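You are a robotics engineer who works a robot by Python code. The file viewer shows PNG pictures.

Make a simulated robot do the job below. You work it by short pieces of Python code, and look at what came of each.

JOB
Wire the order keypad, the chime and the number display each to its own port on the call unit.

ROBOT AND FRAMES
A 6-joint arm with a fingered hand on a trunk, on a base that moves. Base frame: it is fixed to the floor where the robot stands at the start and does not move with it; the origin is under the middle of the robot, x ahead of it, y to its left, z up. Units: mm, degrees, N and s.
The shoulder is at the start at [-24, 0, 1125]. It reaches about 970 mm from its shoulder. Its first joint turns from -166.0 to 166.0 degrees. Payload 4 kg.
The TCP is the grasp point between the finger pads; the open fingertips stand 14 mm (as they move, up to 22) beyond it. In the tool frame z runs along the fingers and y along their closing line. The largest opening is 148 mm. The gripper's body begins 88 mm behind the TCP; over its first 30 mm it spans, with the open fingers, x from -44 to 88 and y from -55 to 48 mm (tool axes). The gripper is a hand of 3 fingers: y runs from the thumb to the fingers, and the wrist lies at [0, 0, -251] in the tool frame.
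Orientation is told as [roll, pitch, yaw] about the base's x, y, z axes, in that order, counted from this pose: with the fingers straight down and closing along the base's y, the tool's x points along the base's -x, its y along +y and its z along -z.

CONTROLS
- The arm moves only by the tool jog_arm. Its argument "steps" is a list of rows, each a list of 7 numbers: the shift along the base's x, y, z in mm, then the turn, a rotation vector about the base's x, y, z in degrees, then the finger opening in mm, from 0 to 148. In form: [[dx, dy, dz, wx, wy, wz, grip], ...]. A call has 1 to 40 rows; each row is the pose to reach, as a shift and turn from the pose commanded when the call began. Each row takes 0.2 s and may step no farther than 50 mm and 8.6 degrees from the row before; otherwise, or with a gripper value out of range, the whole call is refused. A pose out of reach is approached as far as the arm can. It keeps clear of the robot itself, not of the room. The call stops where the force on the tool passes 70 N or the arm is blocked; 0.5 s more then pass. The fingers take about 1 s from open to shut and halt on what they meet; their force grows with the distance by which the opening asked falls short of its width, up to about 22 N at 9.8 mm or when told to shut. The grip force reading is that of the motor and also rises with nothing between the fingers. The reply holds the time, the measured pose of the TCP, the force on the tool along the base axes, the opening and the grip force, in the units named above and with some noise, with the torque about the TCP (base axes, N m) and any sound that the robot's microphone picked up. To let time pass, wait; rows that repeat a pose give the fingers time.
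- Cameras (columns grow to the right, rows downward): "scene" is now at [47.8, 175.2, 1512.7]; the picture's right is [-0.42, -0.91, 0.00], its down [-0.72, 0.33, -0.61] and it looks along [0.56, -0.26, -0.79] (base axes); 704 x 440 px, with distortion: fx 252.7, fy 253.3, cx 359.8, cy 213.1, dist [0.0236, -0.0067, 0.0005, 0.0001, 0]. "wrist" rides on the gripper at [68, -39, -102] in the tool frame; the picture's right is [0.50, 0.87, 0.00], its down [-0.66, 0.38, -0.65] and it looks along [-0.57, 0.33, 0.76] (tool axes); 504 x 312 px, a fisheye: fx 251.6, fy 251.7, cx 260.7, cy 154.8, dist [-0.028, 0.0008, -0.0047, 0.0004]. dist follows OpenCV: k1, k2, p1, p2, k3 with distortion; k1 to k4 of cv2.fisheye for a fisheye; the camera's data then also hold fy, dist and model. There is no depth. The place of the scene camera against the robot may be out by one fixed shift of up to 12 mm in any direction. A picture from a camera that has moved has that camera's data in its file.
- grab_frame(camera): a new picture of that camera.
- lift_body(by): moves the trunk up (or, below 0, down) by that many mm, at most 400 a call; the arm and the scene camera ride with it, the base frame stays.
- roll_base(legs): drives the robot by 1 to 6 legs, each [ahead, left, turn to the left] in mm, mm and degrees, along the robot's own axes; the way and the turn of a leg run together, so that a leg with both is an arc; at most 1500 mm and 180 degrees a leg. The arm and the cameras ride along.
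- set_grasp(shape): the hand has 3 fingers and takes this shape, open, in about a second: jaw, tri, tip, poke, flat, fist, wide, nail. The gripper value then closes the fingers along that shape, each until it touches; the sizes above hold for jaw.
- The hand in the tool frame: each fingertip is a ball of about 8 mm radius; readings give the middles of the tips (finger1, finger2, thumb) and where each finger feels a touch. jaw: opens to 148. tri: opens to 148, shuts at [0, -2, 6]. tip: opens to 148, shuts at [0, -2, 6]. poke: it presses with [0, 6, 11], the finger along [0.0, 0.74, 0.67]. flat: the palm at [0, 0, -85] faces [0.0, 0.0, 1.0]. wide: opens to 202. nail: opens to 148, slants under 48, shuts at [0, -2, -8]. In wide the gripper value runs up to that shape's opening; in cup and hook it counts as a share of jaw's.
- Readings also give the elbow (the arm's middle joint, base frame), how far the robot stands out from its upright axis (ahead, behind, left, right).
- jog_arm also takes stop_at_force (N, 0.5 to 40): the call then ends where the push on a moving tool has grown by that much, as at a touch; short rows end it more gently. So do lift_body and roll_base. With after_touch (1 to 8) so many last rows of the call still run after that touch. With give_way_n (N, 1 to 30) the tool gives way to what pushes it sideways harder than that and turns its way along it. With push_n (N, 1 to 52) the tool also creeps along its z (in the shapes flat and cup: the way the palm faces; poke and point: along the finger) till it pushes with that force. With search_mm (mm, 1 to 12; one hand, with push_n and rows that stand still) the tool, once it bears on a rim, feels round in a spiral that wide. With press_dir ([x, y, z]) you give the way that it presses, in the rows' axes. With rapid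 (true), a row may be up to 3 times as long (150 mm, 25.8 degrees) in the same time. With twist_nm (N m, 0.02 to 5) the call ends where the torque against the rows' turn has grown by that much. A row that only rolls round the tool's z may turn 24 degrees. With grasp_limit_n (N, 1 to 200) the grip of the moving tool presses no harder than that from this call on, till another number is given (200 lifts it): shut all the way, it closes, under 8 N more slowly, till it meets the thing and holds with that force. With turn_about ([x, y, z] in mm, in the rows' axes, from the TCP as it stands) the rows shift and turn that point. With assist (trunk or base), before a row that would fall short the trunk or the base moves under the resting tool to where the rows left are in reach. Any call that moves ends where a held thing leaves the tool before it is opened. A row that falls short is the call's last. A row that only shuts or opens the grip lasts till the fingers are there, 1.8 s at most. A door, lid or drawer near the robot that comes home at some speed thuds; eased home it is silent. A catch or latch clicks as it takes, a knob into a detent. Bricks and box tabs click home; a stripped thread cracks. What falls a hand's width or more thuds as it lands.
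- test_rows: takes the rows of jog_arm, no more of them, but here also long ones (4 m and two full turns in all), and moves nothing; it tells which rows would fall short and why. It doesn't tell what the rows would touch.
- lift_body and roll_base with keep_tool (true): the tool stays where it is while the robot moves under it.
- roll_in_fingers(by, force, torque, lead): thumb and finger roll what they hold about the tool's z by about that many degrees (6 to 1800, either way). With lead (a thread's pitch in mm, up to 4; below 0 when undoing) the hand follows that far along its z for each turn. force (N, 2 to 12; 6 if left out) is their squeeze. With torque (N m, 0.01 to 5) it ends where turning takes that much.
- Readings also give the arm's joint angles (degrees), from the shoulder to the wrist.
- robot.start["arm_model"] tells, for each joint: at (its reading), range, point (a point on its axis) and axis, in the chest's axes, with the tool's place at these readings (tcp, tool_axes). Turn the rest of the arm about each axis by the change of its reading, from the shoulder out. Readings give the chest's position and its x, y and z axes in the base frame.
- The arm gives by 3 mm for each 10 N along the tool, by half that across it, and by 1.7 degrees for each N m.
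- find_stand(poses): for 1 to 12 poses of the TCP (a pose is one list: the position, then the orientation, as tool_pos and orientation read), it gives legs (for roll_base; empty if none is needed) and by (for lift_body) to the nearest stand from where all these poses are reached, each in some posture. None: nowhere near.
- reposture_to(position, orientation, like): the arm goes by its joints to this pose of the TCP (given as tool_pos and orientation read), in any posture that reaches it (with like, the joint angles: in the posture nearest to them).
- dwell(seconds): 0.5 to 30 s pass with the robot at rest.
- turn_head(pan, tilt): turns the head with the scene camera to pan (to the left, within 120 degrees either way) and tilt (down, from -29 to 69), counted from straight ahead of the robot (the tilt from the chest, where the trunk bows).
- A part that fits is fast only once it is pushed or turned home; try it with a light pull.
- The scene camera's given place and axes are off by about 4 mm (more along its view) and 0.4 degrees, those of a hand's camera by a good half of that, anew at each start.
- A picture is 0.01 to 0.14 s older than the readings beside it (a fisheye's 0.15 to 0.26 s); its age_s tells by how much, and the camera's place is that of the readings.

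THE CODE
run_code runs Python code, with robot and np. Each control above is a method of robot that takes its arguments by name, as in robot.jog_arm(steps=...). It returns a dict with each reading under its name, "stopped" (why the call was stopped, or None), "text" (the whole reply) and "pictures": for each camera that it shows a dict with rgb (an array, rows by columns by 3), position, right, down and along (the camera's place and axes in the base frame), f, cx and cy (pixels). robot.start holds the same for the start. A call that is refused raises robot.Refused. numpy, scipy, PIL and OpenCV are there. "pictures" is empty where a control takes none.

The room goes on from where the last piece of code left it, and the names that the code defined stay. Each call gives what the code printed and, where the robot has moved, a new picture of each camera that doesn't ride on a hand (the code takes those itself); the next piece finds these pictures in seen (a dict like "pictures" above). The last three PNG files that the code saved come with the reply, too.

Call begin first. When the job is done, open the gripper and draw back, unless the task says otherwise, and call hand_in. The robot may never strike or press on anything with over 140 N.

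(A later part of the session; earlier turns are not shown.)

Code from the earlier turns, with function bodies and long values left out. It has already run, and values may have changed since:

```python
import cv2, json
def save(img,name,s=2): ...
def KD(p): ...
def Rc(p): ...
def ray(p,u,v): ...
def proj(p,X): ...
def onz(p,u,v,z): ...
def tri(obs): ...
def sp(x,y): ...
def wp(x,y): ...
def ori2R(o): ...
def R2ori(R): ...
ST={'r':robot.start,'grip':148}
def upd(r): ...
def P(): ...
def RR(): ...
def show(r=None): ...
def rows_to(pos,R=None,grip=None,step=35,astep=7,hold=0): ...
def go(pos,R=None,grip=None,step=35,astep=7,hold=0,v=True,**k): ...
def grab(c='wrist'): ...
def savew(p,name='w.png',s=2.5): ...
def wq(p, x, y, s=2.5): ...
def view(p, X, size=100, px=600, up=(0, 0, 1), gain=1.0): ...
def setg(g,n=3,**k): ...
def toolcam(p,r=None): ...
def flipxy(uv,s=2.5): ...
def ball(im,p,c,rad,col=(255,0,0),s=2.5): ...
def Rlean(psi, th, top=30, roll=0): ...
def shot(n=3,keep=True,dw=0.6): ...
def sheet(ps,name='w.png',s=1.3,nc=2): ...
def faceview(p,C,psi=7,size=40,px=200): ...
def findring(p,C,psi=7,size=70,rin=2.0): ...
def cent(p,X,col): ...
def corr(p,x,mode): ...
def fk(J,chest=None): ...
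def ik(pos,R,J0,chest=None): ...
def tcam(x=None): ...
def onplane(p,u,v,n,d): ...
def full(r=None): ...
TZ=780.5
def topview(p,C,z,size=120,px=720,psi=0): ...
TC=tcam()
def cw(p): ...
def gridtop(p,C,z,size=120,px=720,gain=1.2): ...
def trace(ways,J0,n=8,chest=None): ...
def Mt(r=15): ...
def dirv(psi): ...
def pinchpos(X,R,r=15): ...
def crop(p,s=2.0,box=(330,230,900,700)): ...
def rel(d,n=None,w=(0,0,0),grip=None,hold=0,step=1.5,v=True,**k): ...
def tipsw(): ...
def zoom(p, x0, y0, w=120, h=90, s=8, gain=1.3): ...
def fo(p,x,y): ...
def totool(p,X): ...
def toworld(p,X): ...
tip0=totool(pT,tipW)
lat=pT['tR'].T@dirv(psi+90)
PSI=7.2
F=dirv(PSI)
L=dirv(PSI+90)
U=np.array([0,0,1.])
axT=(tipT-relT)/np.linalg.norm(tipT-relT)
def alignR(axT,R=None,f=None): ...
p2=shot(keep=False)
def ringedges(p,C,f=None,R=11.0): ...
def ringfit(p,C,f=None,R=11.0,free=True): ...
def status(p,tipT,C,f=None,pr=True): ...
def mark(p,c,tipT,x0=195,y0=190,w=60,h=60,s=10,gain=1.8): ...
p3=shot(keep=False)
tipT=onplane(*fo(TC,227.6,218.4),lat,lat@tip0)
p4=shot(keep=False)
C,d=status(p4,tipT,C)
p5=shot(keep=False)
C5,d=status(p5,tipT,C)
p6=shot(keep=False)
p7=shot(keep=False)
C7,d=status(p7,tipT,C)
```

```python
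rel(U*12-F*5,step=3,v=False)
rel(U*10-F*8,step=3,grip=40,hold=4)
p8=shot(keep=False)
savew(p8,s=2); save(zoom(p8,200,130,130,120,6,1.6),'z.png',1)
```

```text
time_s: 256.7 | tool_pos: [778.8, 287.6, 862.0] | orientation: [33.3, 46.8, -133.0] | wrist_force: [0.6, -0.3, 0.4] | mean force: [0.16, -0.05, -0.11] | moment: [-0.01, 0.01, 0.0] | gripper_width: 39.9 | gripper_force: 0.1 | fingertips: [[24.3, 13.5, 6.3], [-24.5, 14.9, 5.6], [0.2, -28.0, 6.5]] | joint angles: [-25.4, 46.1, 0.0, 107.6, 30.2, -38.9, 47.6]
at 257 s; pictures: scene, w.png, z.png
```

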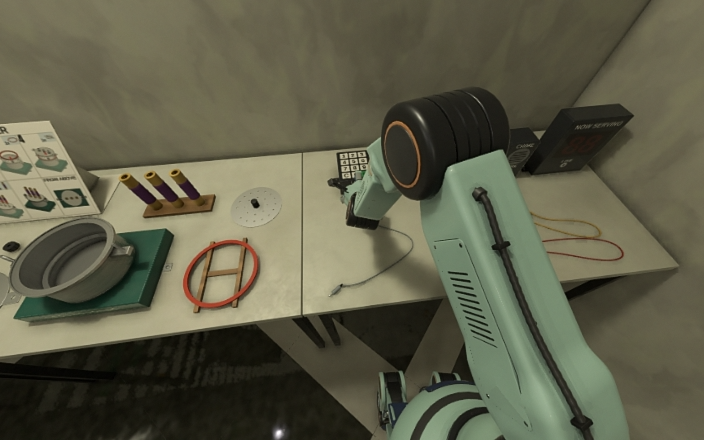

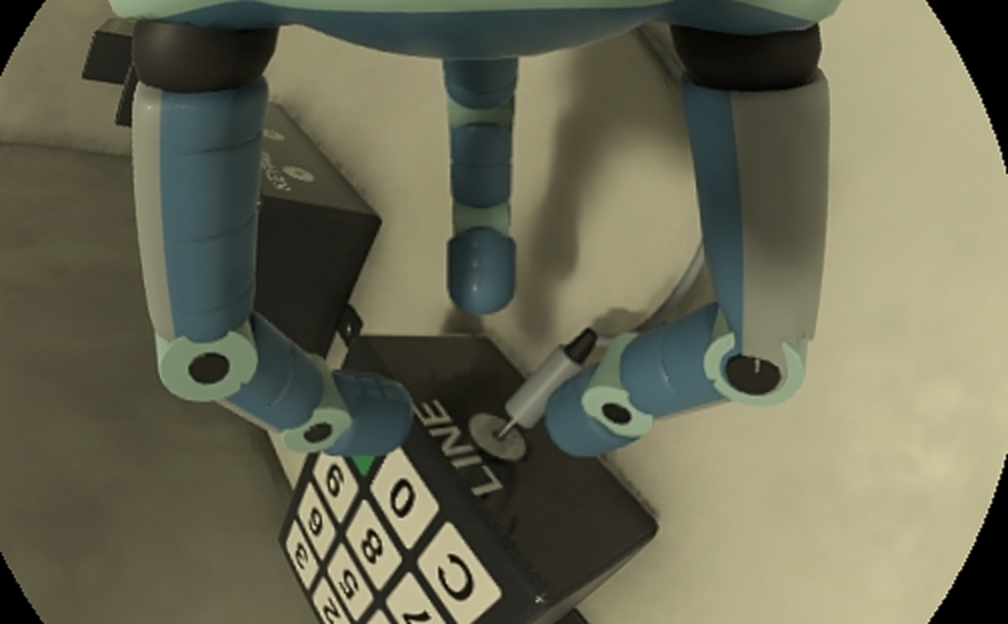

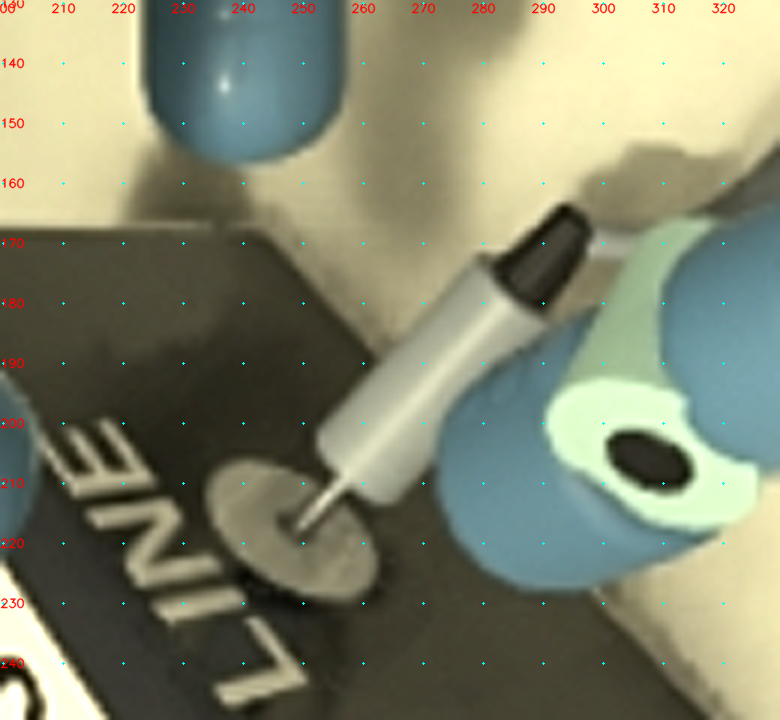

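```python
Rt=Rlean(PSI,72)
go(C-F*50+U*35,Rt,step=8,astep=3,hold=1)
p9=shot(keep=False)
savew(p9,s=2); save(zoom(p9,200,130,130,120,6,1.6),'z.png',1)
```

```text
t 258.9 pos [768.7, 285.2, 863.6] ori [56.7, 55.1, -111.2] F [1.3, -0.7, 0.6] M [-0.01, -0.03, 0.01] w 40.0 gf 0.1 stop None J [-25.6, 53.0, 0.0, 112.0, 20.5, -65.2, 53.6]
at 259 s; pictures: scene, w.png, z.png
```

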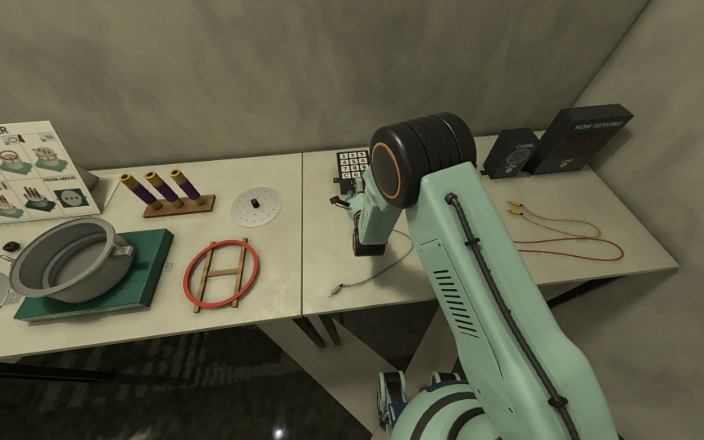

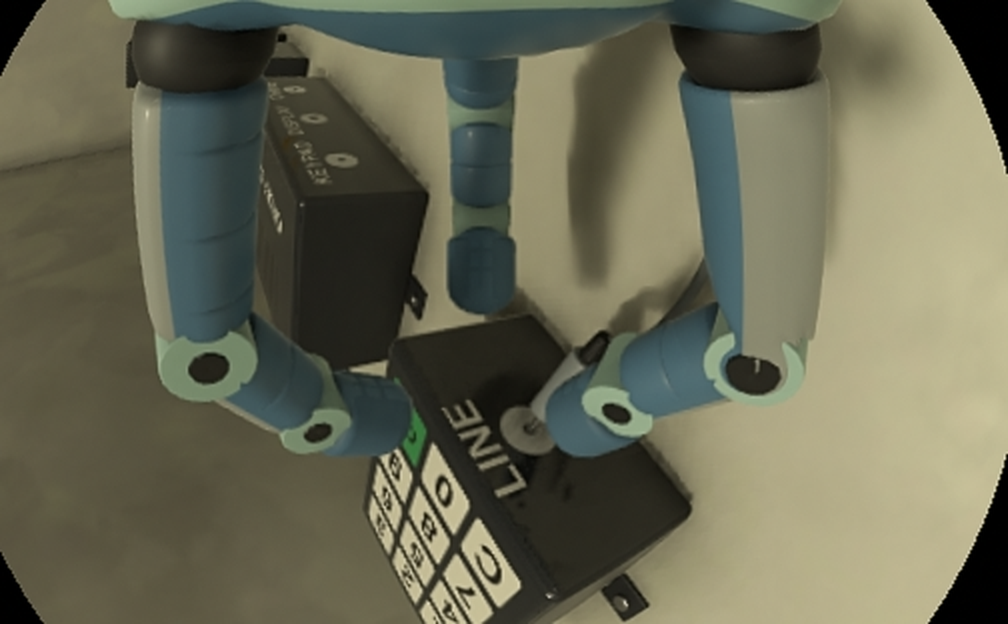

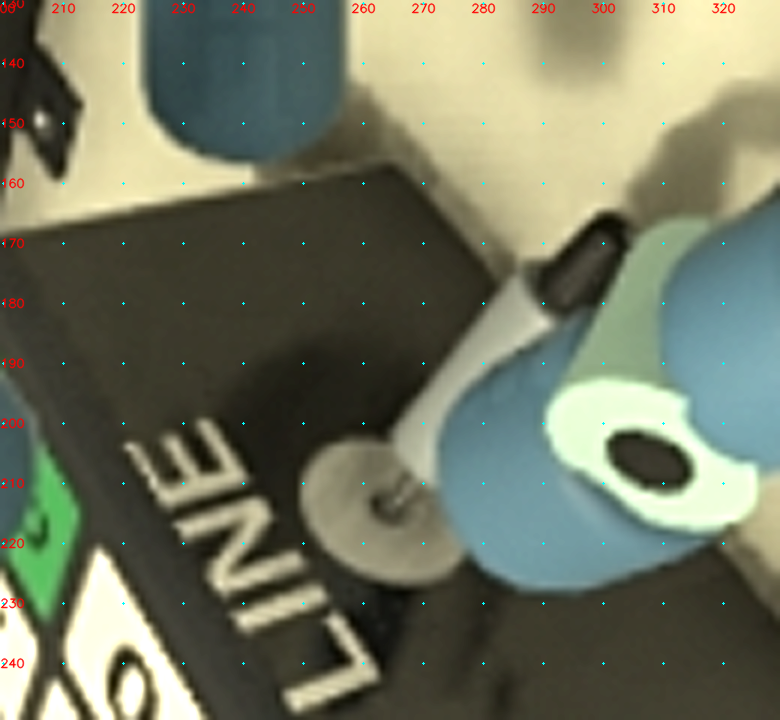

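```python
def ringcam(p,C,f=None):
    X,sc=findring(cw(p),C,size=44)
    if sc<0.6: X=C
    c,n,e=ringfit(cw(p),X,f); q=cw(p); q['position']=q['position']-c; return q,c,n,e
q8,c8,n,e=ringcam(p8,C); print(c8,n,e)
q9,c9,n,e=ringcam(p9,C); print(c9,n,e)
X,er=tri([fo(q8,294,166.7),fo(q9,301.2,168)]); print(X@F,X@L,X[2],np.linalg.norm(X),er)
for q,xy in((q8,(294,166.7)),(q9,(301.2,168))):
    for la in(-4,0,4):
        X=onplane(*fo(q,*xy),L,la); print(la,round(X@F,1),round(X[2],1),round(np.linalg.norm(X),1))
```

```text
[818.52 290.72 827.16] 54 0.09750818016329652
[818.23 292.12 826.89] 39 0.16393414008574697
-46.909175884247595 2.0106981883954256 -8.601748544169133 47.7336754017665 [0.01 0.01]
-4 -42.2 -20.9 47.3
0 -45.3 -12.7 47.1
4 -48.5 -4.6 48.8
-4 -38.5 -19.1 43.2
0 -44.1 -12.1 45.7
4 -49.7 -5.1 50.1
at 259 s; pictures: none, as the robot has not moved
```

```python
C=np.array([818.3,291.3,827.0])
def FLU(a,b,c): return F*a+L*b+U*c
Rend=C+FLU(-47,2,-8.6); ax=(C-Rend)/np.linalg.norm(C-Rend)
Gp=Rend+ax*17
Rt=Rlean(PSI-1,76)
T6=np.array([0,0,6.])
go(Gp+U*18-Rt@T6,Rt,grip=32,step=5,astep=3,hold=1)
go(Gp+U*1-Rt@T6,Rt,step=3,hold=1,stop_at_force=3)
p10=shot(keep=False); full()
q,c,n,e=ringcam(p10,C); print(c,n,e,'tripod centre rel ring',[(toworld(p10,T6)-c)@v for v in(F,L,U)])
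savew(p10,s=2); save(zoom(p10,190,130,130,120,6,1.6),'z.png',1)
```

```text
t 260.9 pos [781.4, 288.2, 839.3] ori [63.7, 57.5, -106.3] F [-0.5, -0.1, 0.3] M [-0.04, 0.07, 0.0] w 31.0 gf 0.0 stop None J [-25.5, 59.5, 0.0, 106.6, 20.6, -70.9, 54.6]
t 262.7 pos [783.1, 288.1, 824.7] ori [63.9, 57.6, -106.1] F [-0.1, -0.7, -1.1] M [0.03, -0.02, -0.03] w 31.0 gf 0.0 stop None J [-25.4, 61.9, 0.0, 104.8, 20.4, -71.5, 54.8]
time_s: 263.3 | tool_pos: [783.0, 288.0, 824.6] | orientation: [63.8, 57.7, -106.2] | wrist_force: [-0.4, 0.0, -0.2] | mean force: [0.0, -0.01, -0.49] | moment: [0.02, 0.01, -0.02] | gripper_width: 31.0 | gripper_force: 0.1 | fingertips: [[21.4, 11.9, 5.3], [-20.9, 11.5, 5.9], [-0.4, -23.7, 6.2]] | joint angles: [-25.4, 61.9, 0.0, 104.8, 20.4, -71.5, 54.8]
[817.45 291.38 826.43] 36 0.33787395976393836 tripod centre rel ring [np.float64(-28.770930047744123), np.float64(0.8780392418659025), np.float64(-3.2410943245257613)]
at 263 s; pictures: scene, w.png, z.png
```

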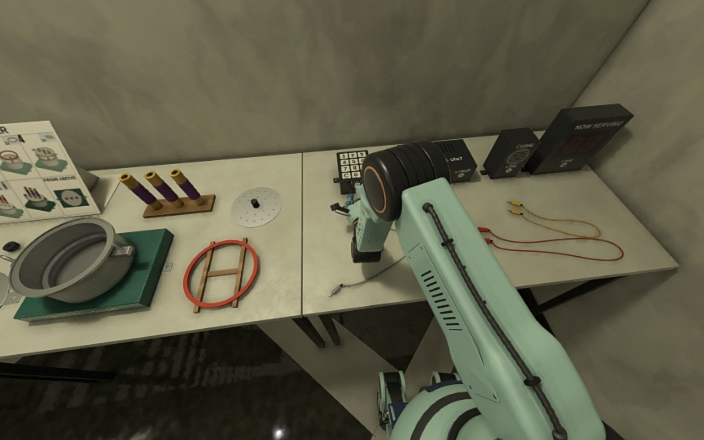

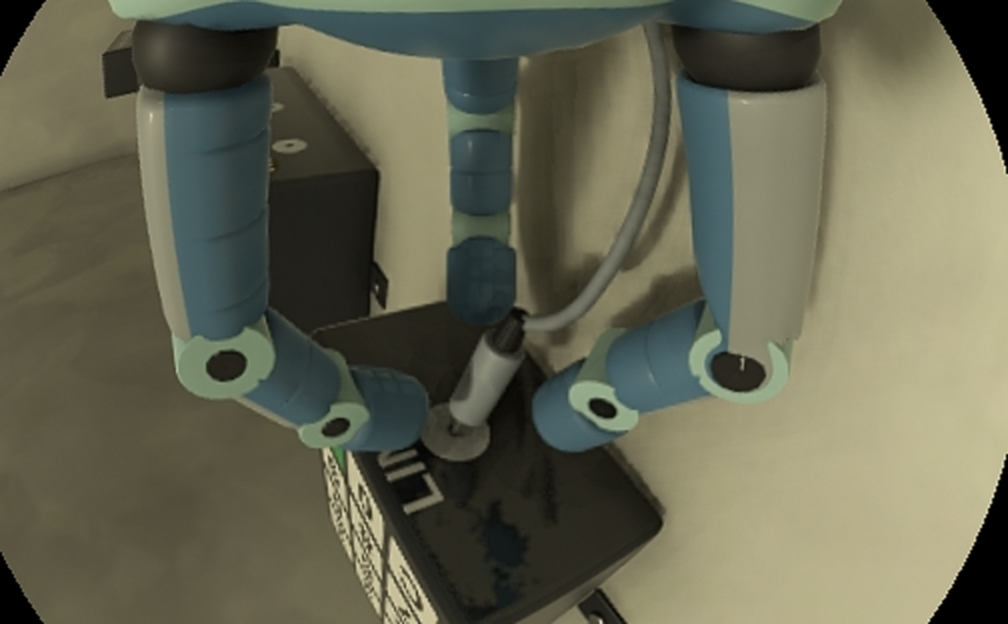

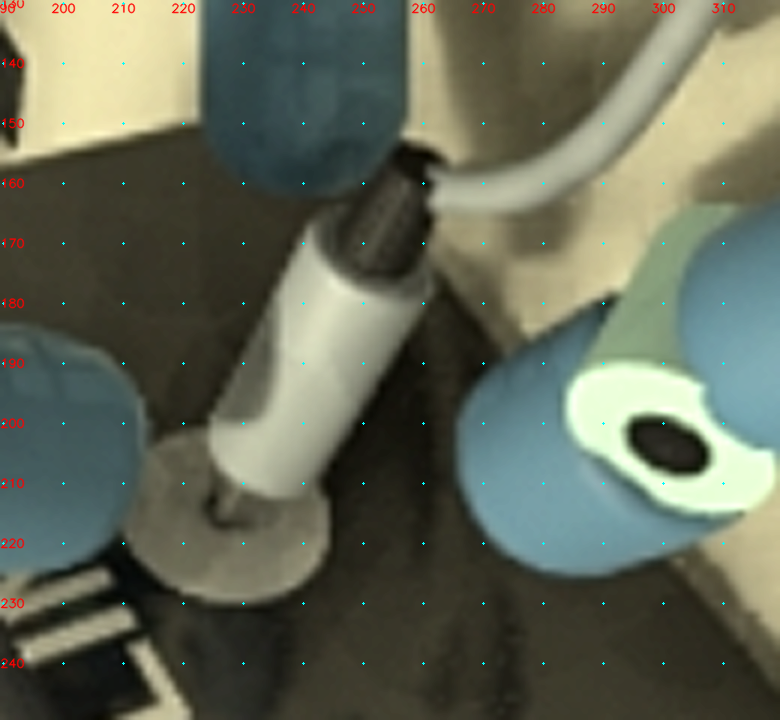

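```python
rel(FLU(-1.0,0.5,-2.2),n=2,hold=1,v=False)
rel([0,0,0],grip=18,hold=3)
pa=shot(keep=False,n=1)
rel([0,0,0],grip=0,hold=5,grasp_limit_n=6)
pb=shot(keep=False); full()
save(np.hstack([zoom(q,195,140,95,100,7,1.6) for q in(pa,pb)]),'z.png',1)
```

```text
time_s: 265.5 | tool_pos: [781.5, 289.2, 823.2] | orientation: [63.8, 57.4, -106.2] | wrist_force: [-0.2, 0.1, 0.0] | mean force: [-0.07, 0.05, 0.0] | moment: [-0.03, 0.01, 0.04] | gripper_width: 17.4 | gripper_force: 0.1 | fingertips: [[15.2, 7.7, 6.1], [-15.8, 8.9, 6.4], [0.3, -16.9, 5.7]] | joint angles: [-25.6, 62.2, 0.0, 104.7, 20.6, -71.6, 54.9]
time_s: 268.0 | tool_pos: [781.3, 289.2, 823.1] | orientation: [63.8, 57.5, -106.2] | wrist_force: [-0.8, 0.5, 0.1] | mean force: [-0.25, -0.05, 0.07] | moment: [0.01, 0.0, -0.01] | gripper_width: 6.2 | gripper_force: 4.5 | fingertips: [[10.0, 6.2, 6.2], [-11.4, 6.9, 6.0], [-0.1, -10.9, 6.4]] | touch: [[5.4, 2.3, 7.6], [-7.5, 3.7, 6.1], [-0.9, -5.4, 6.2]] | joint angles: [-25.6, 62.2, 0.0, 104.7, 20.6, -71.7, 54.9]
time_s: 268.6 | tool_pos: [781.5, 289.2, 823.3] | orientation: [63.9, 57.6, -106.1] | wrist_force: [-0.2, 0.7, -0.1] | mean force: [-0.47, -0.02, 0.27] | moment: [0.0, -0.01, 0.03] | gripper_width: 6.9 | gripper_force: 5.7 | fingertips: [[9.4, 6.3, 4.7], [-11.4, 6.9, 6.0], [-0.1, -10.9, 6.4]] | touch: [[5.3, 3.1, 7.8], [-6.7, 4.2, 4.7], [-1.0, -5.2, 4.7]] | joint angles: [-25.6, 62.2, 0.0, 104.7, 20.5, -71.7, 54.9]
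at 269 s; pictures: scene, z.png
```

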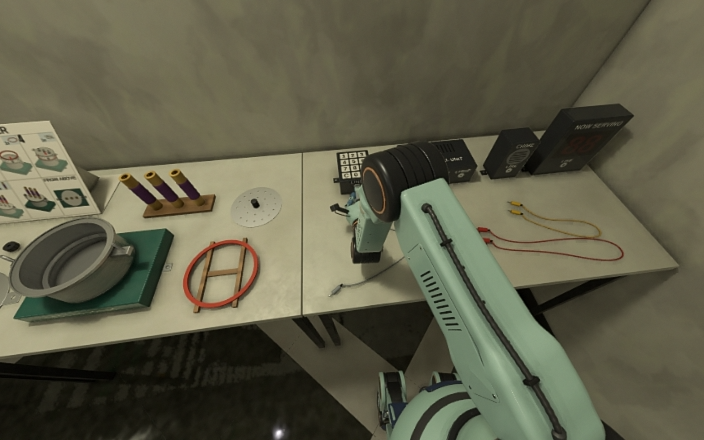

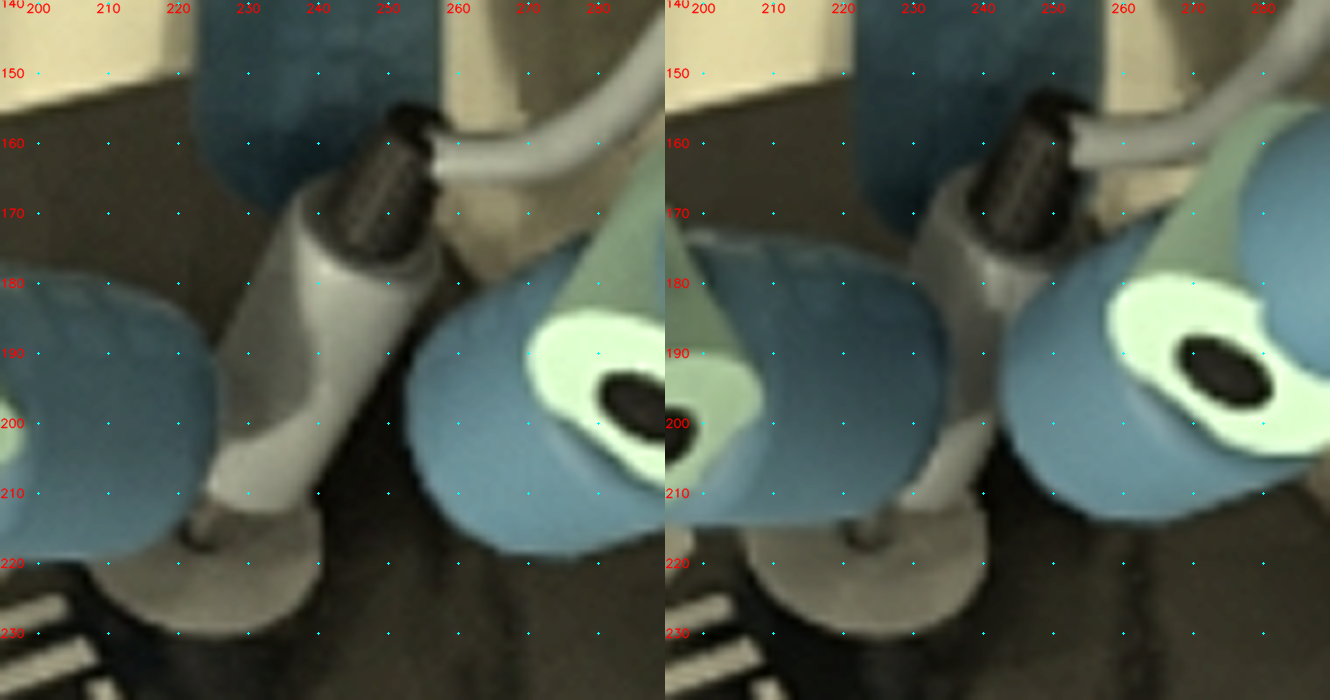

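```python
GT=np.array([-0.8,0.7,6])
def relring(p,T,C,pr=True):
    c,n,e=ringfit(cw(p),findring(cw(p),C,size=34)[0] if False else C); d=toworld(p,T)-c; o=np.array([d@F,d@L,d[2]])
    if pr: print('ring',c,n,round(e,2),'grip rel ring FLU',o)
    return o
o=relring(pb,GT,C); print('nominal',[(toworld(pb,GT)-C)@v for v in(F,L,U)])
rel([0,0,0],hold=3,grasp_limit_n=14)
d=toworld(pb,GT)-C
rel(FLU(0.3,-(d@L),-d[2]),n=5,hold=2)
pc=shot(keep=False); o=relring(pc,GT,C)
rel(F*5,step=0.7,stop_at_force=8)
pd=shot(keep=False); full(); o=relring(pd,GT,C)
save(np.hstack([zoom(q,195,140,95,100,7,1.6) for q in(pc,pd)]),'z.png',1)
```

```text
ring [817.4  291.44 826.93] 33 0.13 grip rel ring FLU [-30.17   1.19  -5.39]
nominal [np.float64(-31.039373313965793), np.float64(1.4415260053217167), np.float64(-5.453018446213605)]
time_s: 269.7 | tool_pos: [781.3, 289.2, 823.3] | orientation: [63.9, 57.6, -106.1] | wrist_force: [-0.9, -0.3, -0.3] | mean force: [0.03, 0.09, 0.21] | moment: [-0.02, -0.04, -0.01] | gripper_width: 7.0 | gripper_force: 9.8 | fingertips: [[8.1, 4.4, 5.3], [-10.8, 7.6, 5.4], [-0.1, -10.7, 5.3]] | touch: [[3.9, 3.0, 7.1], [-7.7, 4.0, 4.7], [-1.3, -4.5, 5.0]] | joint angles: [-25.6, 62.2, 0.0, 104.7, 20.5, -71.7, 54.9]
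time_s: 271.6 | tool_pos: [781.7, 287.2, 828.5] | orientation: [63.6, 57.2, -106.2] | wrist_force: [-0.9, 0.3, 0.2] | mean force: [-1.23, 0.94, -0.91] | moment: [0.01, 0.06, 0.05] | gripper_width: 6.9 | gripper_force: 14.1 | fingertips: [[8.1, 4.4, 5.3], [-10.8, 7.6, 5.4], [-0.1, -10.7, 5.3]] | touch: [[4.0, 2.9, 5.7], [-7.0, 4.7, 4.9], [-0.4, -5.3, 6.0]] | joint angles: [-25.3, 61.3, 0.0, 105.3, 20.3, -71.1, 54.5]
ring [814.96 291.84 827.87] 24 0.11 grip rel ring FLU [-27.76  -1.53  -1.04]
time_s: 274.3 | tool_pos: [784.6, 287.6, 827.7] | orientation: [63.7, 57.3, -106.2] | wrist_force: [-4.0, 0.9, -1.6] | moment: [0.01, 0.06, -0.01] | gripper_width: 7.8 | gripper_force: 13.4 | fingertips: [[8.4, 5.0, 5.0], [-10.8, 7.6, 5.4], [-0.1, -10.7, 5.3]] | touch: [[4.5, 3.3, 5.9], [-7.3, 4.3, 4.2], [-1.1, -4.7, 5.0]] | joint angles: [-25.2, 61.3, 0.0, 104.7, 20.2, -70.6, 54.3]
time_s: 274.9 | tool_pos: [784.7, 287.5, 827.7] | orientation: [63.7, 57.3, -106.2] | wrist_force: [-3.3, 0.1, -1.5] | mean force: [-2.99, 0.4, -1.11] | moment: [0.0, 0.07, 0.08] | gripper_width: 7.9 | gripper_force: 14.3 | fingertips: [[8.4, 5.0, 5.0], [-10.8, 7.6, 5.4], [-0.3, -10.1, 4.9]] | touch: [[4.3, 2.9, 6.4], [-6.9, 3.8, 4.9], [-1.8, -4.0, 5.1]] | joint angles: [-25.2, 61.3, 0.0, 104.7, 20.2, -70.6, 54.3]
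ring [812.85 292.23 827.47] 22 0.06 grip rel ring FLU [-22.79  -2.26  -1.54]
at 275 s; pictures: scene, z.png
```

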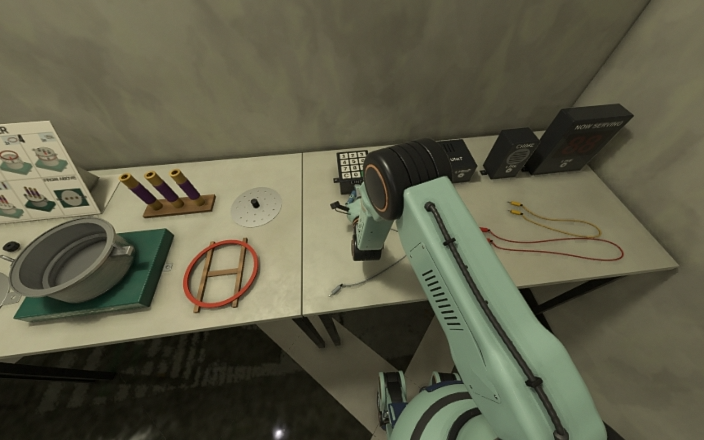

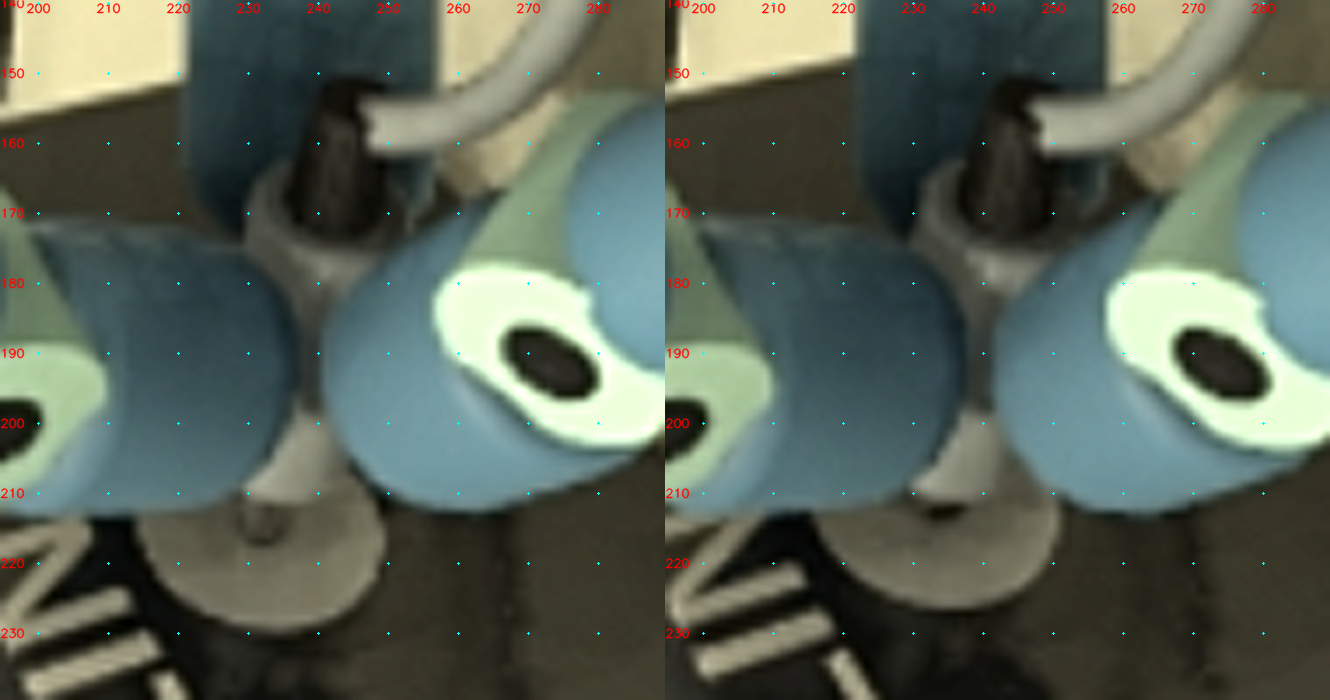

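```python
rel(FLU(0,0.6,-0.5),n=1,hold=1,v=False)
rel(F*6,step=0.7,stop_at_force=9)
pc=shot(keep=False); full(); print('nominal',np.array([(toworld(pc,GT)-C)@v for v in(F,L,U)]))
save(zoom(pc,195,140,95,100,7,1.6),'z.png',1)
```

```text
time_s: 278.1 | tool_pos: [790.1, 289.4, 828.4] | orientation: [63.6, 57.1, -106.2] | wrist_force: [-7.3, -0.9, -1.5] | moment: [0.0, 0.05, 0.0] | gripper_width: 7.8 | gripper_force: 14.0 | fingertips: [[9.2, 5.5, 5.0], [-11.8, 7.3, 4.2], [0.1, -9.4, 5.9]] | touch: [[4.6, 3.2, 5.4], [-7.1, 4.0, 4.8], [-0.2, -5.0, 5.0]] | joint angles: [-25.2, 61.5, 0.0, 103.9, 20.3, -69.9, 54.1]
time_s: 278.7 | tool_pos: [790.3, 289.1, 828.4] | orientation: [63.6, 57.1, -106.2] | wrist_force: [-9.3, -0.3, -0.3] | mean force: [-8.39, -0.94, -0.62] | moment: [0.02, 0.02, 0.0] | gripper_width: 8.3 | gripper_force: 14.2 | fingertips: [[9.2, 5.5, 5.0], [-11.5, 6.8, 4.8], [0.1, -9.4, 5.9]] | touch: [[3.5, 2.8, 6.4], [-7.3, 4.0, 4.9], [-0.3, -5.2, 5.3]] | joint angles: [-25.1, 61.5, 0.0, 103.9, 20.2, -69.9, 54.1]
nominal [-22.33   0.24  -0.38]
at 279 s; pictures: scene, z.png
```

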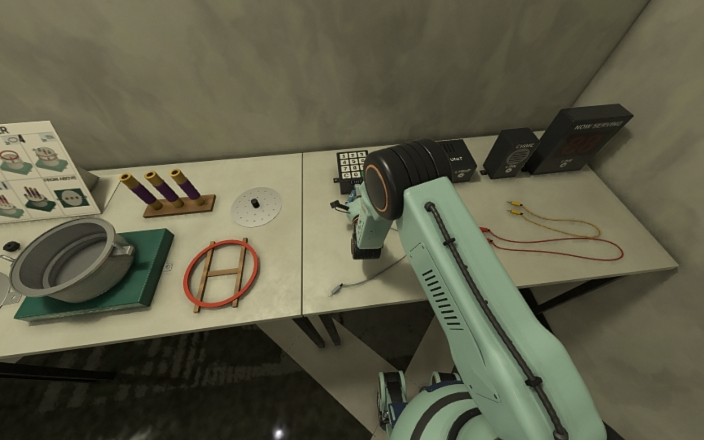

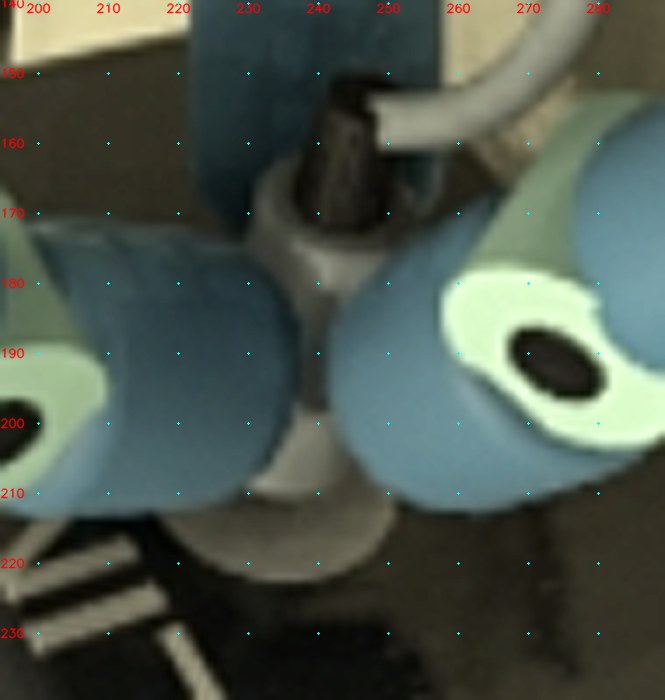

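```python
def brief(p=None):
    r=ST['r']; f=np.array(r.get('mean force',r['wrist_force'])); d=P()+RR()@GT-C
    extra=[l for l in r['text'].split('\n') if any(k in l for k in('sound','click','heard','stopped','thud'))]
    print('grip FLU',np.array([d@F,d@L,d[2]]),'force FLU',np.array([f@F,f@L,f[2]]),'gf',r['gripper_force'],extra)
    return f@F
rel([0,0,0],hold=2,grasp_limit_n=20,v=False); brief()
ps=[]
for i in range(6):
    rel(F*1,n=2,hold=3,v=False); f=brief()
    ps.append(shot(keep=False,n=1,dw=.5))
    if f<-16: break
full()
save(np.hstack([zoom(q,210,140,55,90,5,1.6) for q in ps]),'z.png',1)
```

```text
grip FLU [-22.02   0.31  -0.28] force FLU [-8.18  0.92 -0.32] gf 19.7 []
grip FLU [-23.99   0.65  -0.58] force FLU [-9.16  0.49 -0.13] gf 20.1 []
grip FLU [-23.93   0.35  -0.58] force FLU [-9.37  0.82  0.  ] gf 20.2 []
grip FLU [-21.67  -0.13  -0.98] force FLU [-11.64   0.7    0.61] gf 19.9 []
grip FLU [-19.91   1.04  -2.07] force FLU [-9.18 -0.21  0.47] gf 20.0 ['heard: snap']
grip FLU [-19.43   0.8   -1.67] force FLU [-9.    0.65  0.22] gf 20.0 []
grip FLU [-18.74  -0.02  -1.78] force FLU [-10.61   1.24  -0.46] gf 20.1 []
time_s: 291.8 | tool_pos: [793.9, 289.3, 827.0] | orientation: [63.6, 57.0, -106.3] | wrist_force: [-10.6, -0.1, -1.1] | mean force: [-10.92, -0.35, -0.59] | moment: [-0.01, 0.0, 0.01] | gripper_width: 8.7 | gripper_force: 19.7 | fingertips: [[8.9, 5.2, 5.7], [-11.5, 6.8, 4.8], [-0.2, -10.5, 4.9]] | touch: [[3.9, 2.8, 5.8], [-7.1, 3.1, 4.4], [-0.9, -5.6, 4.3]] | joint angles: [-24.9, 61.7, 0.0, 102.8, 20.1, -69.1, 53.8]
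at 292 s; pictures: scene, z.png
```

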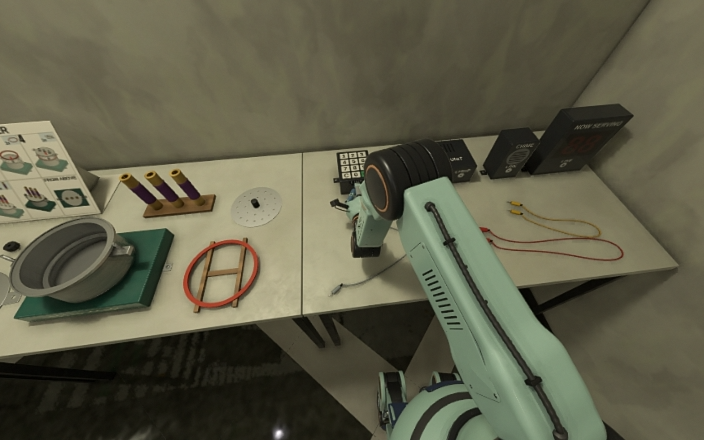

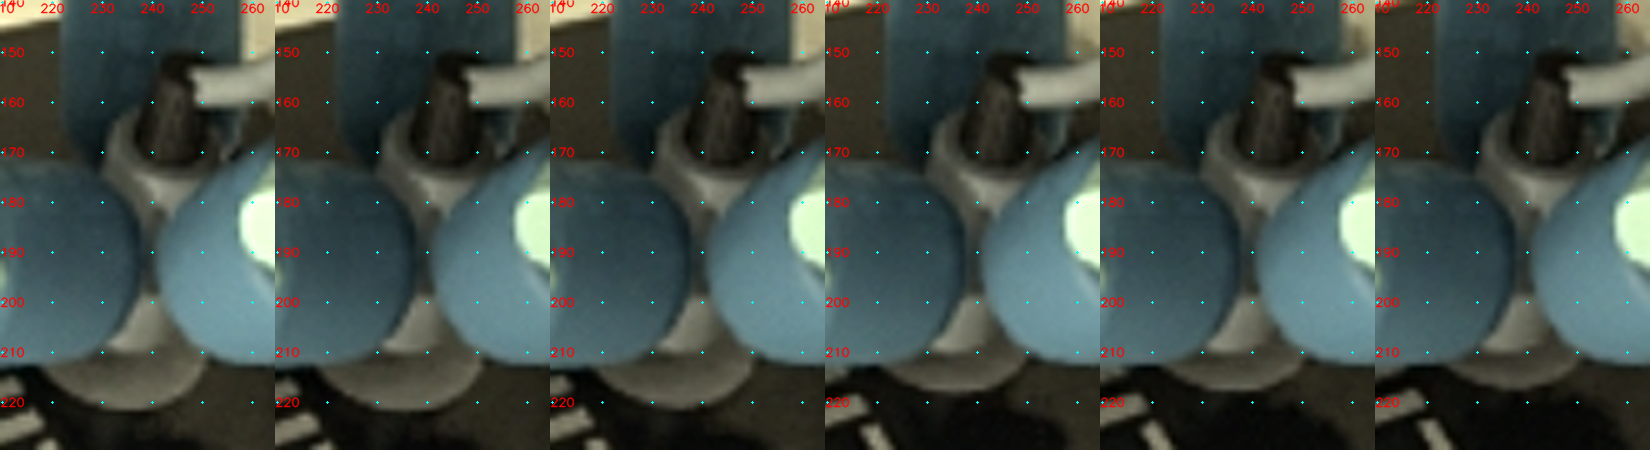

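```python
for i in range(3):
    rel(F*1,n=2,hold=3,v=False); f=brief()
    if f<-14: break
for i in range(12):
    rel(-F*1,n=2,hold=3,v=False); f=brief()
    if f>1.5: break
pa=shot(keep=False,n=1)
rel(F*0.8,n=1,hold=2,v=False); brief()
rel([0,0,0],grip=16,hold=3,v=False); rel([0,0,0],grip=32,hold=3,v=False)
pb=shot(keep=False)
rel(U*22-F*6,step=4,hold=1,v=False)
pc=shot(keep=False)
save(np.hstack([zoom(q,200,130,100,110,5,1.6) for q in (pa,pb,pc)]),'z.png',1)
```

```text
grip FLU [-18.64  -0.04  -1.78] force FLU [-12.25   1.01  -0.77] gf 19.6 []
grip FLU [-18.44  -0.06  -1.88] force FLU [-13.91   1.4   -0.95] gf 19.7 []
grip FLU [-18.24  -0.06  -1.88] force FLU [-16.22   1.63  -0.7 ] gf 19.7 []
grip FLU [-18.24  -0.07  -1.98] force FLU [-13.94   1.71  -1.37] gf 19.6 []
grip FLU [-18.34  -0.06  -1.98] force FLU [-12.49   1.9   -1.18] gf 20.1 []
grip FLU [-18.43  -0.05  -1.98] force FLU [-10.53   1.23  -0.96] gf 19.9 []
grip FLU [-18.74  -0.11  -1.88] force FLU [-8.38  1.09 -0.67] gf 20.1 []
grip FLU [-18.84  -0.1   -1.87] force FLU [-5.85  0.64 -1.39] gf 19.5 []
grip FLU [-18.97  -0.28  -1.87] force FLU [-5.37  2.47 -1.14] gf 19.8 []
grip FLU [-19.04  -0.09  -1.97] force FLU [-3.69  0.91 -1.23] gf 20.3 []
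grip FLU [-19.16  -0.26  -1.97] force FLU [-1.04  2.31 -1.03] gf 19.7 []
grip FLU [-19.04  -0.07  -0.36] force FLU [ 1.39  2.49 -1.56] gf 20.2 []
grip FLU [-19.33  -0.03  -0.26] force FLU [ 3.84  1.95 -1.39] gf 20.0 []
grip FLU [-19.3    0.25  -0.27] force FLU [ 2.54  0.72 -1.02] gf 20.2 []
at 318 s; pictures: scene, z.png
```

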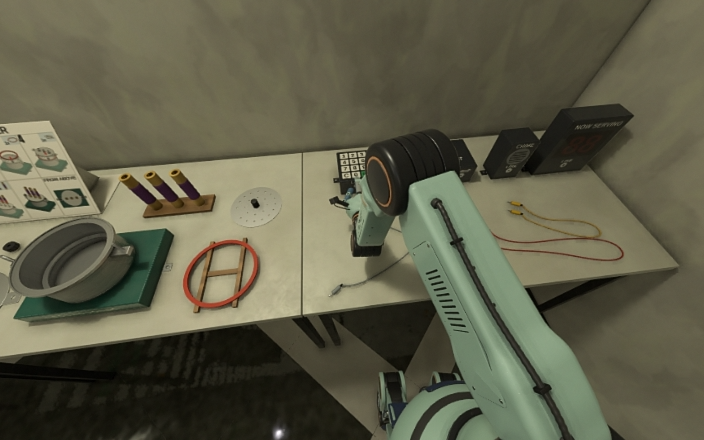

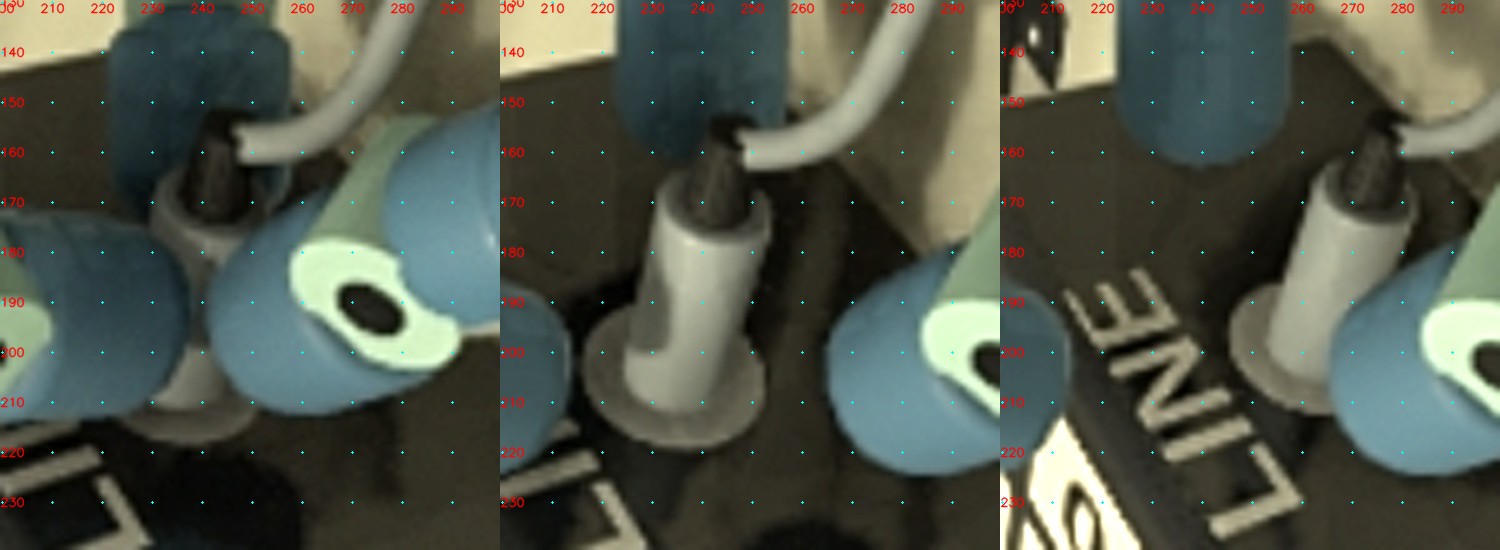

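```python
def repost(pos,R,J0):
    J,e=ik(pos,R,J0); print('ik',J,round(e,2))
    r=upd(robot.reposture_to(position=[float(x) for x in pos],orientation=[float(x) for x in R2ori(R)],like=[float(x) for x in J])); show()
rel(U*40-F*10,step=10,v=False)
go([720,280,960],Rlean(PSI,55),step=25)
repost([600,300,960],ori2R([0,0,-90]),[-30,25,0,105,-6,45,35])
go([464,347,880],ori2R([0,0,-48.5]),grip=40)
go([464,347,826],ori2R([0,0,-48.5]),hold=2,step=20)
pb=shot(keep=False)
save(gridtop(cw(pb),[462,344],TZ+5.5,80,560,1.5),'t.png',1)
```

```text
t 321.1 pos [721.4, 278.4, 960.0] ori [35.6, 45.0, -127.5] F [0.4, 0.3, 0.0] M [0.0, -0.01, 0.01] w 32.0 gf 0.1 stop None J [-27.4, 28.3, 0.0, 122.2, 32.7, -35.8, 41.3]
ik [-28.53  25.55   0.   100.92  -5.02  46.86  31.94] 0.0
t 323.3 pos [599.7, 300.2, 959.6] ori [0.1, -0.1, -89.9] F [-0.2, 1.4, 0.7] M [-0.01, 0.0, -0.02] w 32.0 gf 0.1 stop None J [-28.7, 25.5, 0.0, 101.1, -5.2, 46.7, 32.1]
t 325.0 pos [464.1, 346.3, 878.7] ori [-0.3, 0.1, -48.6] F [-0.1, -0.2, 0.0] M [0.0, 0.01, 0.0] w 40.2 gf 0.1 stop None J [-42.3, 26.8, 0.0, 120.1, -10.9, 28.1, 10.5]
t 326.1 pos [464.0, 345.3, 827.0] ori [0.0, -0.1, -48.3] F [0.0, 0.2, 0.5] M [-0.03, -0.03, 0.0] w 40.1 gf 0.2 stop None J [-41.9, 34.0, 0.0, 119.9, -14.8, 21.0, 14.0]
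at 327 s; pictures: scene, t.png
```

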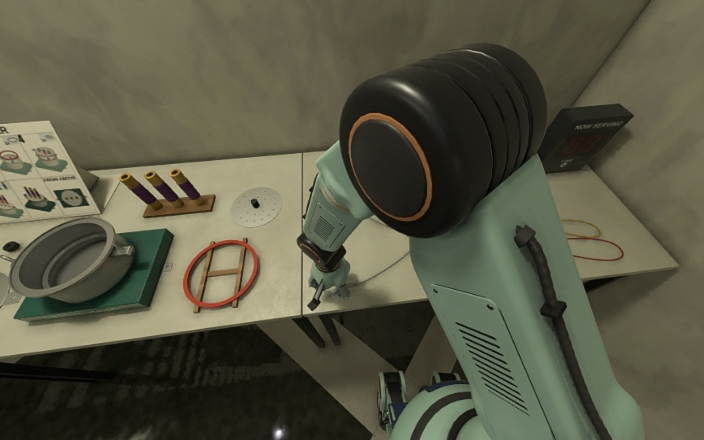

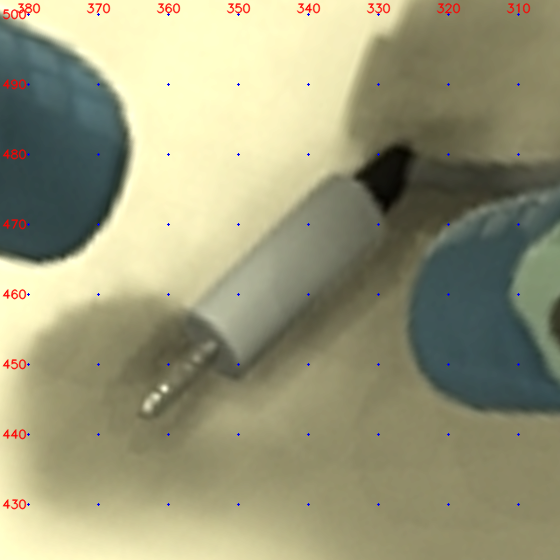

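```python
def pick_up(center,yaw,op=27,g=12,off=4.8):
    Rv=ori2R([0,0,yaw]); Cc=np.array([center[0],center[1],0])+off*dirv(90+yaw)
    go([Cc[0],Cc[1],815],Rv,grip=op,hold=2,step=5,v=False)
    go([Cc[0],Cc[1],807],Rv,hold=1,step=4,v=False)
    rel([0,0,-18],step=2,stop_at_force=3,v=False); z=P()[2]
    rel([0,0,0],grip=g,hold=4,grasp_limit_n=200,v=False)
    upd(robot.dwell(seconds=.5))
    rel([0,0,14],step=4,hold=1,v=False)
    r=ST['r']; print('touch z',z,'w',r['gripper_width'],'gf',r['gripper_force'],r['fingertips'],r.get('touch'),r['stopped'])
def put_down(x,y,yaw):
    go([x,y,808],ori2R([0,0,yaw]),step=8,hold=1,v=False)
    rel([0,0,-18],step=1.5,stop_at_force=2,v=False); print('down z',P()[2],ST['r']['gripper_force'])
    g=ST['r']['gripper_width']
    rel([0,0,0],grip=g+6,hold=3,v=False); rel([0,0,0],grip=g+20,hold=2,v=False)
    rel([0,0,28],step=6,hold=2,v=False)
pick_up([463.6,342.4],-45.2)
save(crop(shot(keep=False,n=1),1.0,(420,300,800,640)),'w.png',1)
```

```text
touch z 794.9 w 12.3 gf 9.4 [[6.6, 2.9, 1.4], [-7.6, 3.4, 3.4], [0.3, -8.8, 3.4]] None stopped in row 5: the held thing left the tool; the commanded pose is now the measured one
at 336 s; pictures: scene, w.png
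```

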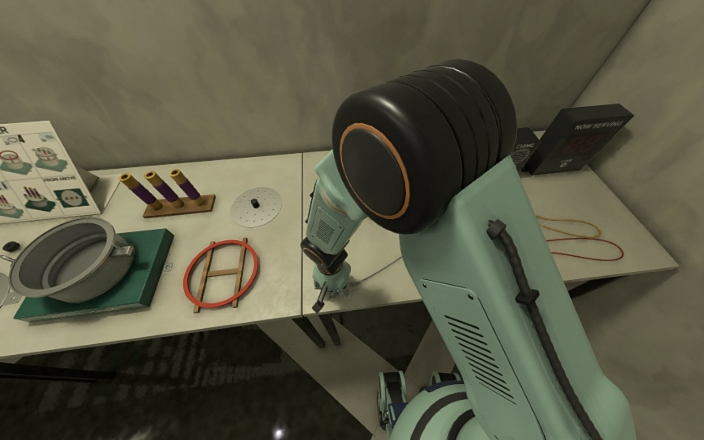

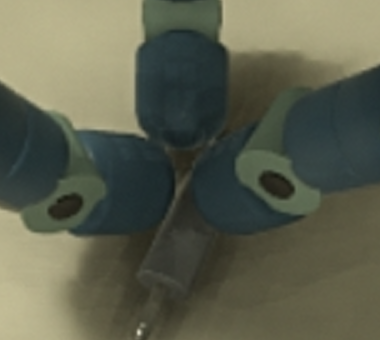

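```python
rel([0,0,16],step=6,grip=40,hold=3,v=False)
pb=shot(keep=False)
save(gridtop(cw(pb),[462,344],TZ+5.5,80,560,1.5),'t.png',1)
```

```text
at 338 s; pictures: scene, t.png
```

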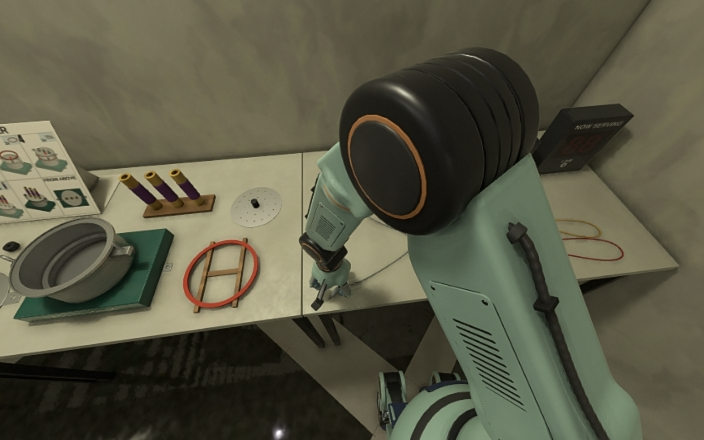

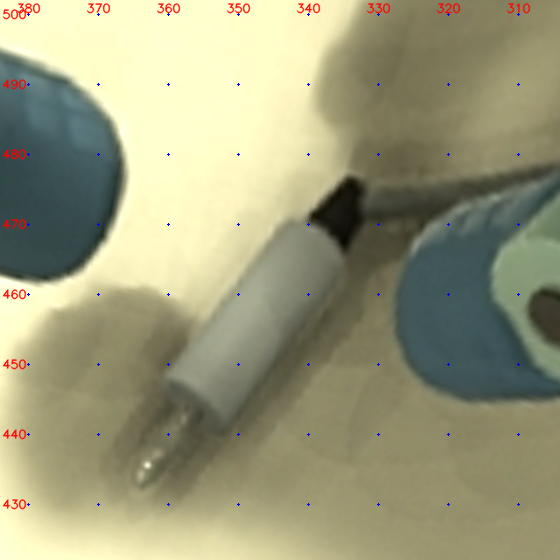

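```python
def pick_up(center,yaw,op=25,lim=4,off=4.5):
    Rv=ori2R([0,0,yaw]); Cc=np.array([center[0],center[1],0])+off*dirv(90+yaw)
    go([Cc[0],Cc[1],815],Rv,grip=op,hold=2,step=5,v=False)
    go([Cc[0],Cc[1],807],Rv,hold=1,step=4,v=False)
    rel([0,0,-18],step=2,stop_at_force=3,v=False); z=P()[2]
    pa=shot(keep=False,n=1)
    rel([0,0,-1],n=1,grip=0,hold=5,grasp_limit_n=lim,v=False)
    pb=shot(keep=False,n=1)
    rel([0,0,14],step=3,hold=1,v=False); st=ST['r']['stopped']
    pc=shot(keep=False,n=1)
    r=ST['r']; print('touch z',z,'w',r['gripper_width'],'gf',r['gripper_force'],r['fingertips'],r.get('touch'),st)
    save(np.hstack([np.clip(crop(q,1.0,(420,300,800,640))*1.4,0,255) for q in(pa,pb,pc)]),'w.png',1)
pick_up([456.4,347.4],-36.2)
```

```text
touch z 794.9 w 12.8 gf 3.5 [[10.8, 6.8, 4.8], [-13.6, 7.7, 6.4], [-0.5, -15.7, 6.4]] [[10.8, 1.1, 8.0], [-10.1, 2.4, 8.3], [0.1, -10.7, 8.6]] None
at 347 s; pictures: scene, w.png
```

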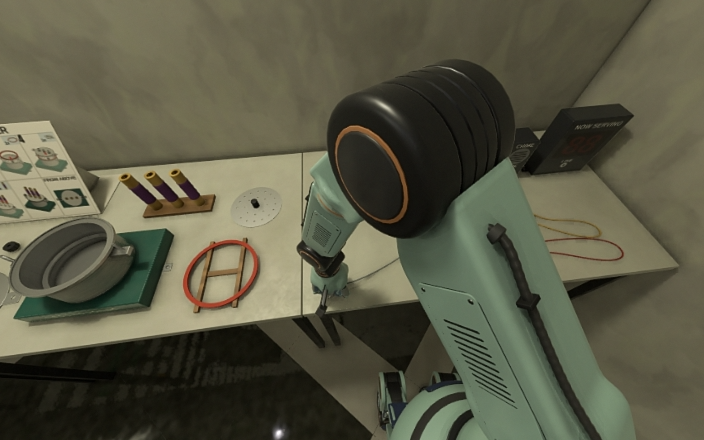

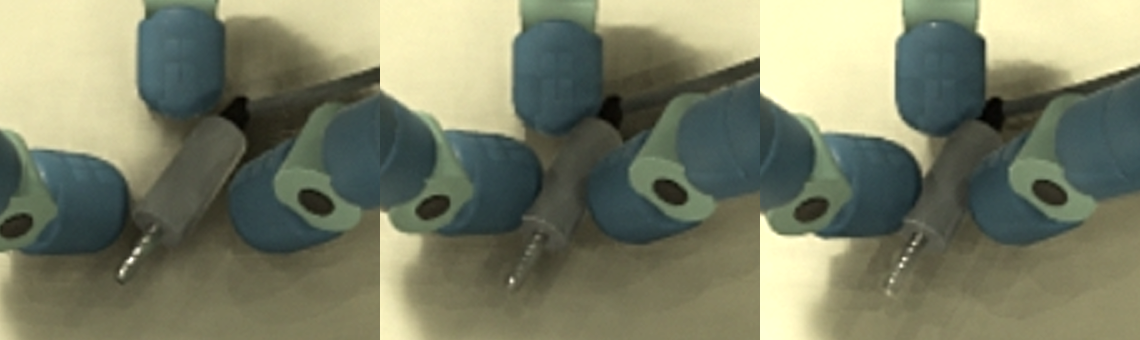

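```python
go([475,335,860],ori2R([0,0,-25]),step=12,v=False)
go([500,200,875],ori2R([0,0,30]),step=15,astep=5)
go([560,30,840],ori2R([0,0,72]),step=15,astep=5,hold=1); print(ST['r'].get('touch'))
```

```text
t 350.9 pos [497.5, 199.0, 875.3] ori [-0.4, 0.1, 30.3] F [-0.8, -0.3, 0.5] M [-0.02, 0.02, 0.0] w 12.8 gf 3.1 stop None J [-22.0, 21.6, 0.0, 129.9, -9.0, 21.7, -89.8]
t 353.8 pos [561.4, 29.1, 840.4] ori [0.0, -0.4, 71.6] F [0.8, 0.1, 0.3] M [0.02, 0.02, -0.02] w 12.9 gf 3.0 stop None J [4.6, 29.1, 0.0, 122.5, 2.7, 20.7, -168.5]
[[11.0, 0.9, 8.5], [-10.9, 2.0, 8.1], [0.3, -9.4, 7.9]]
at 354 s; pictures: scene
```

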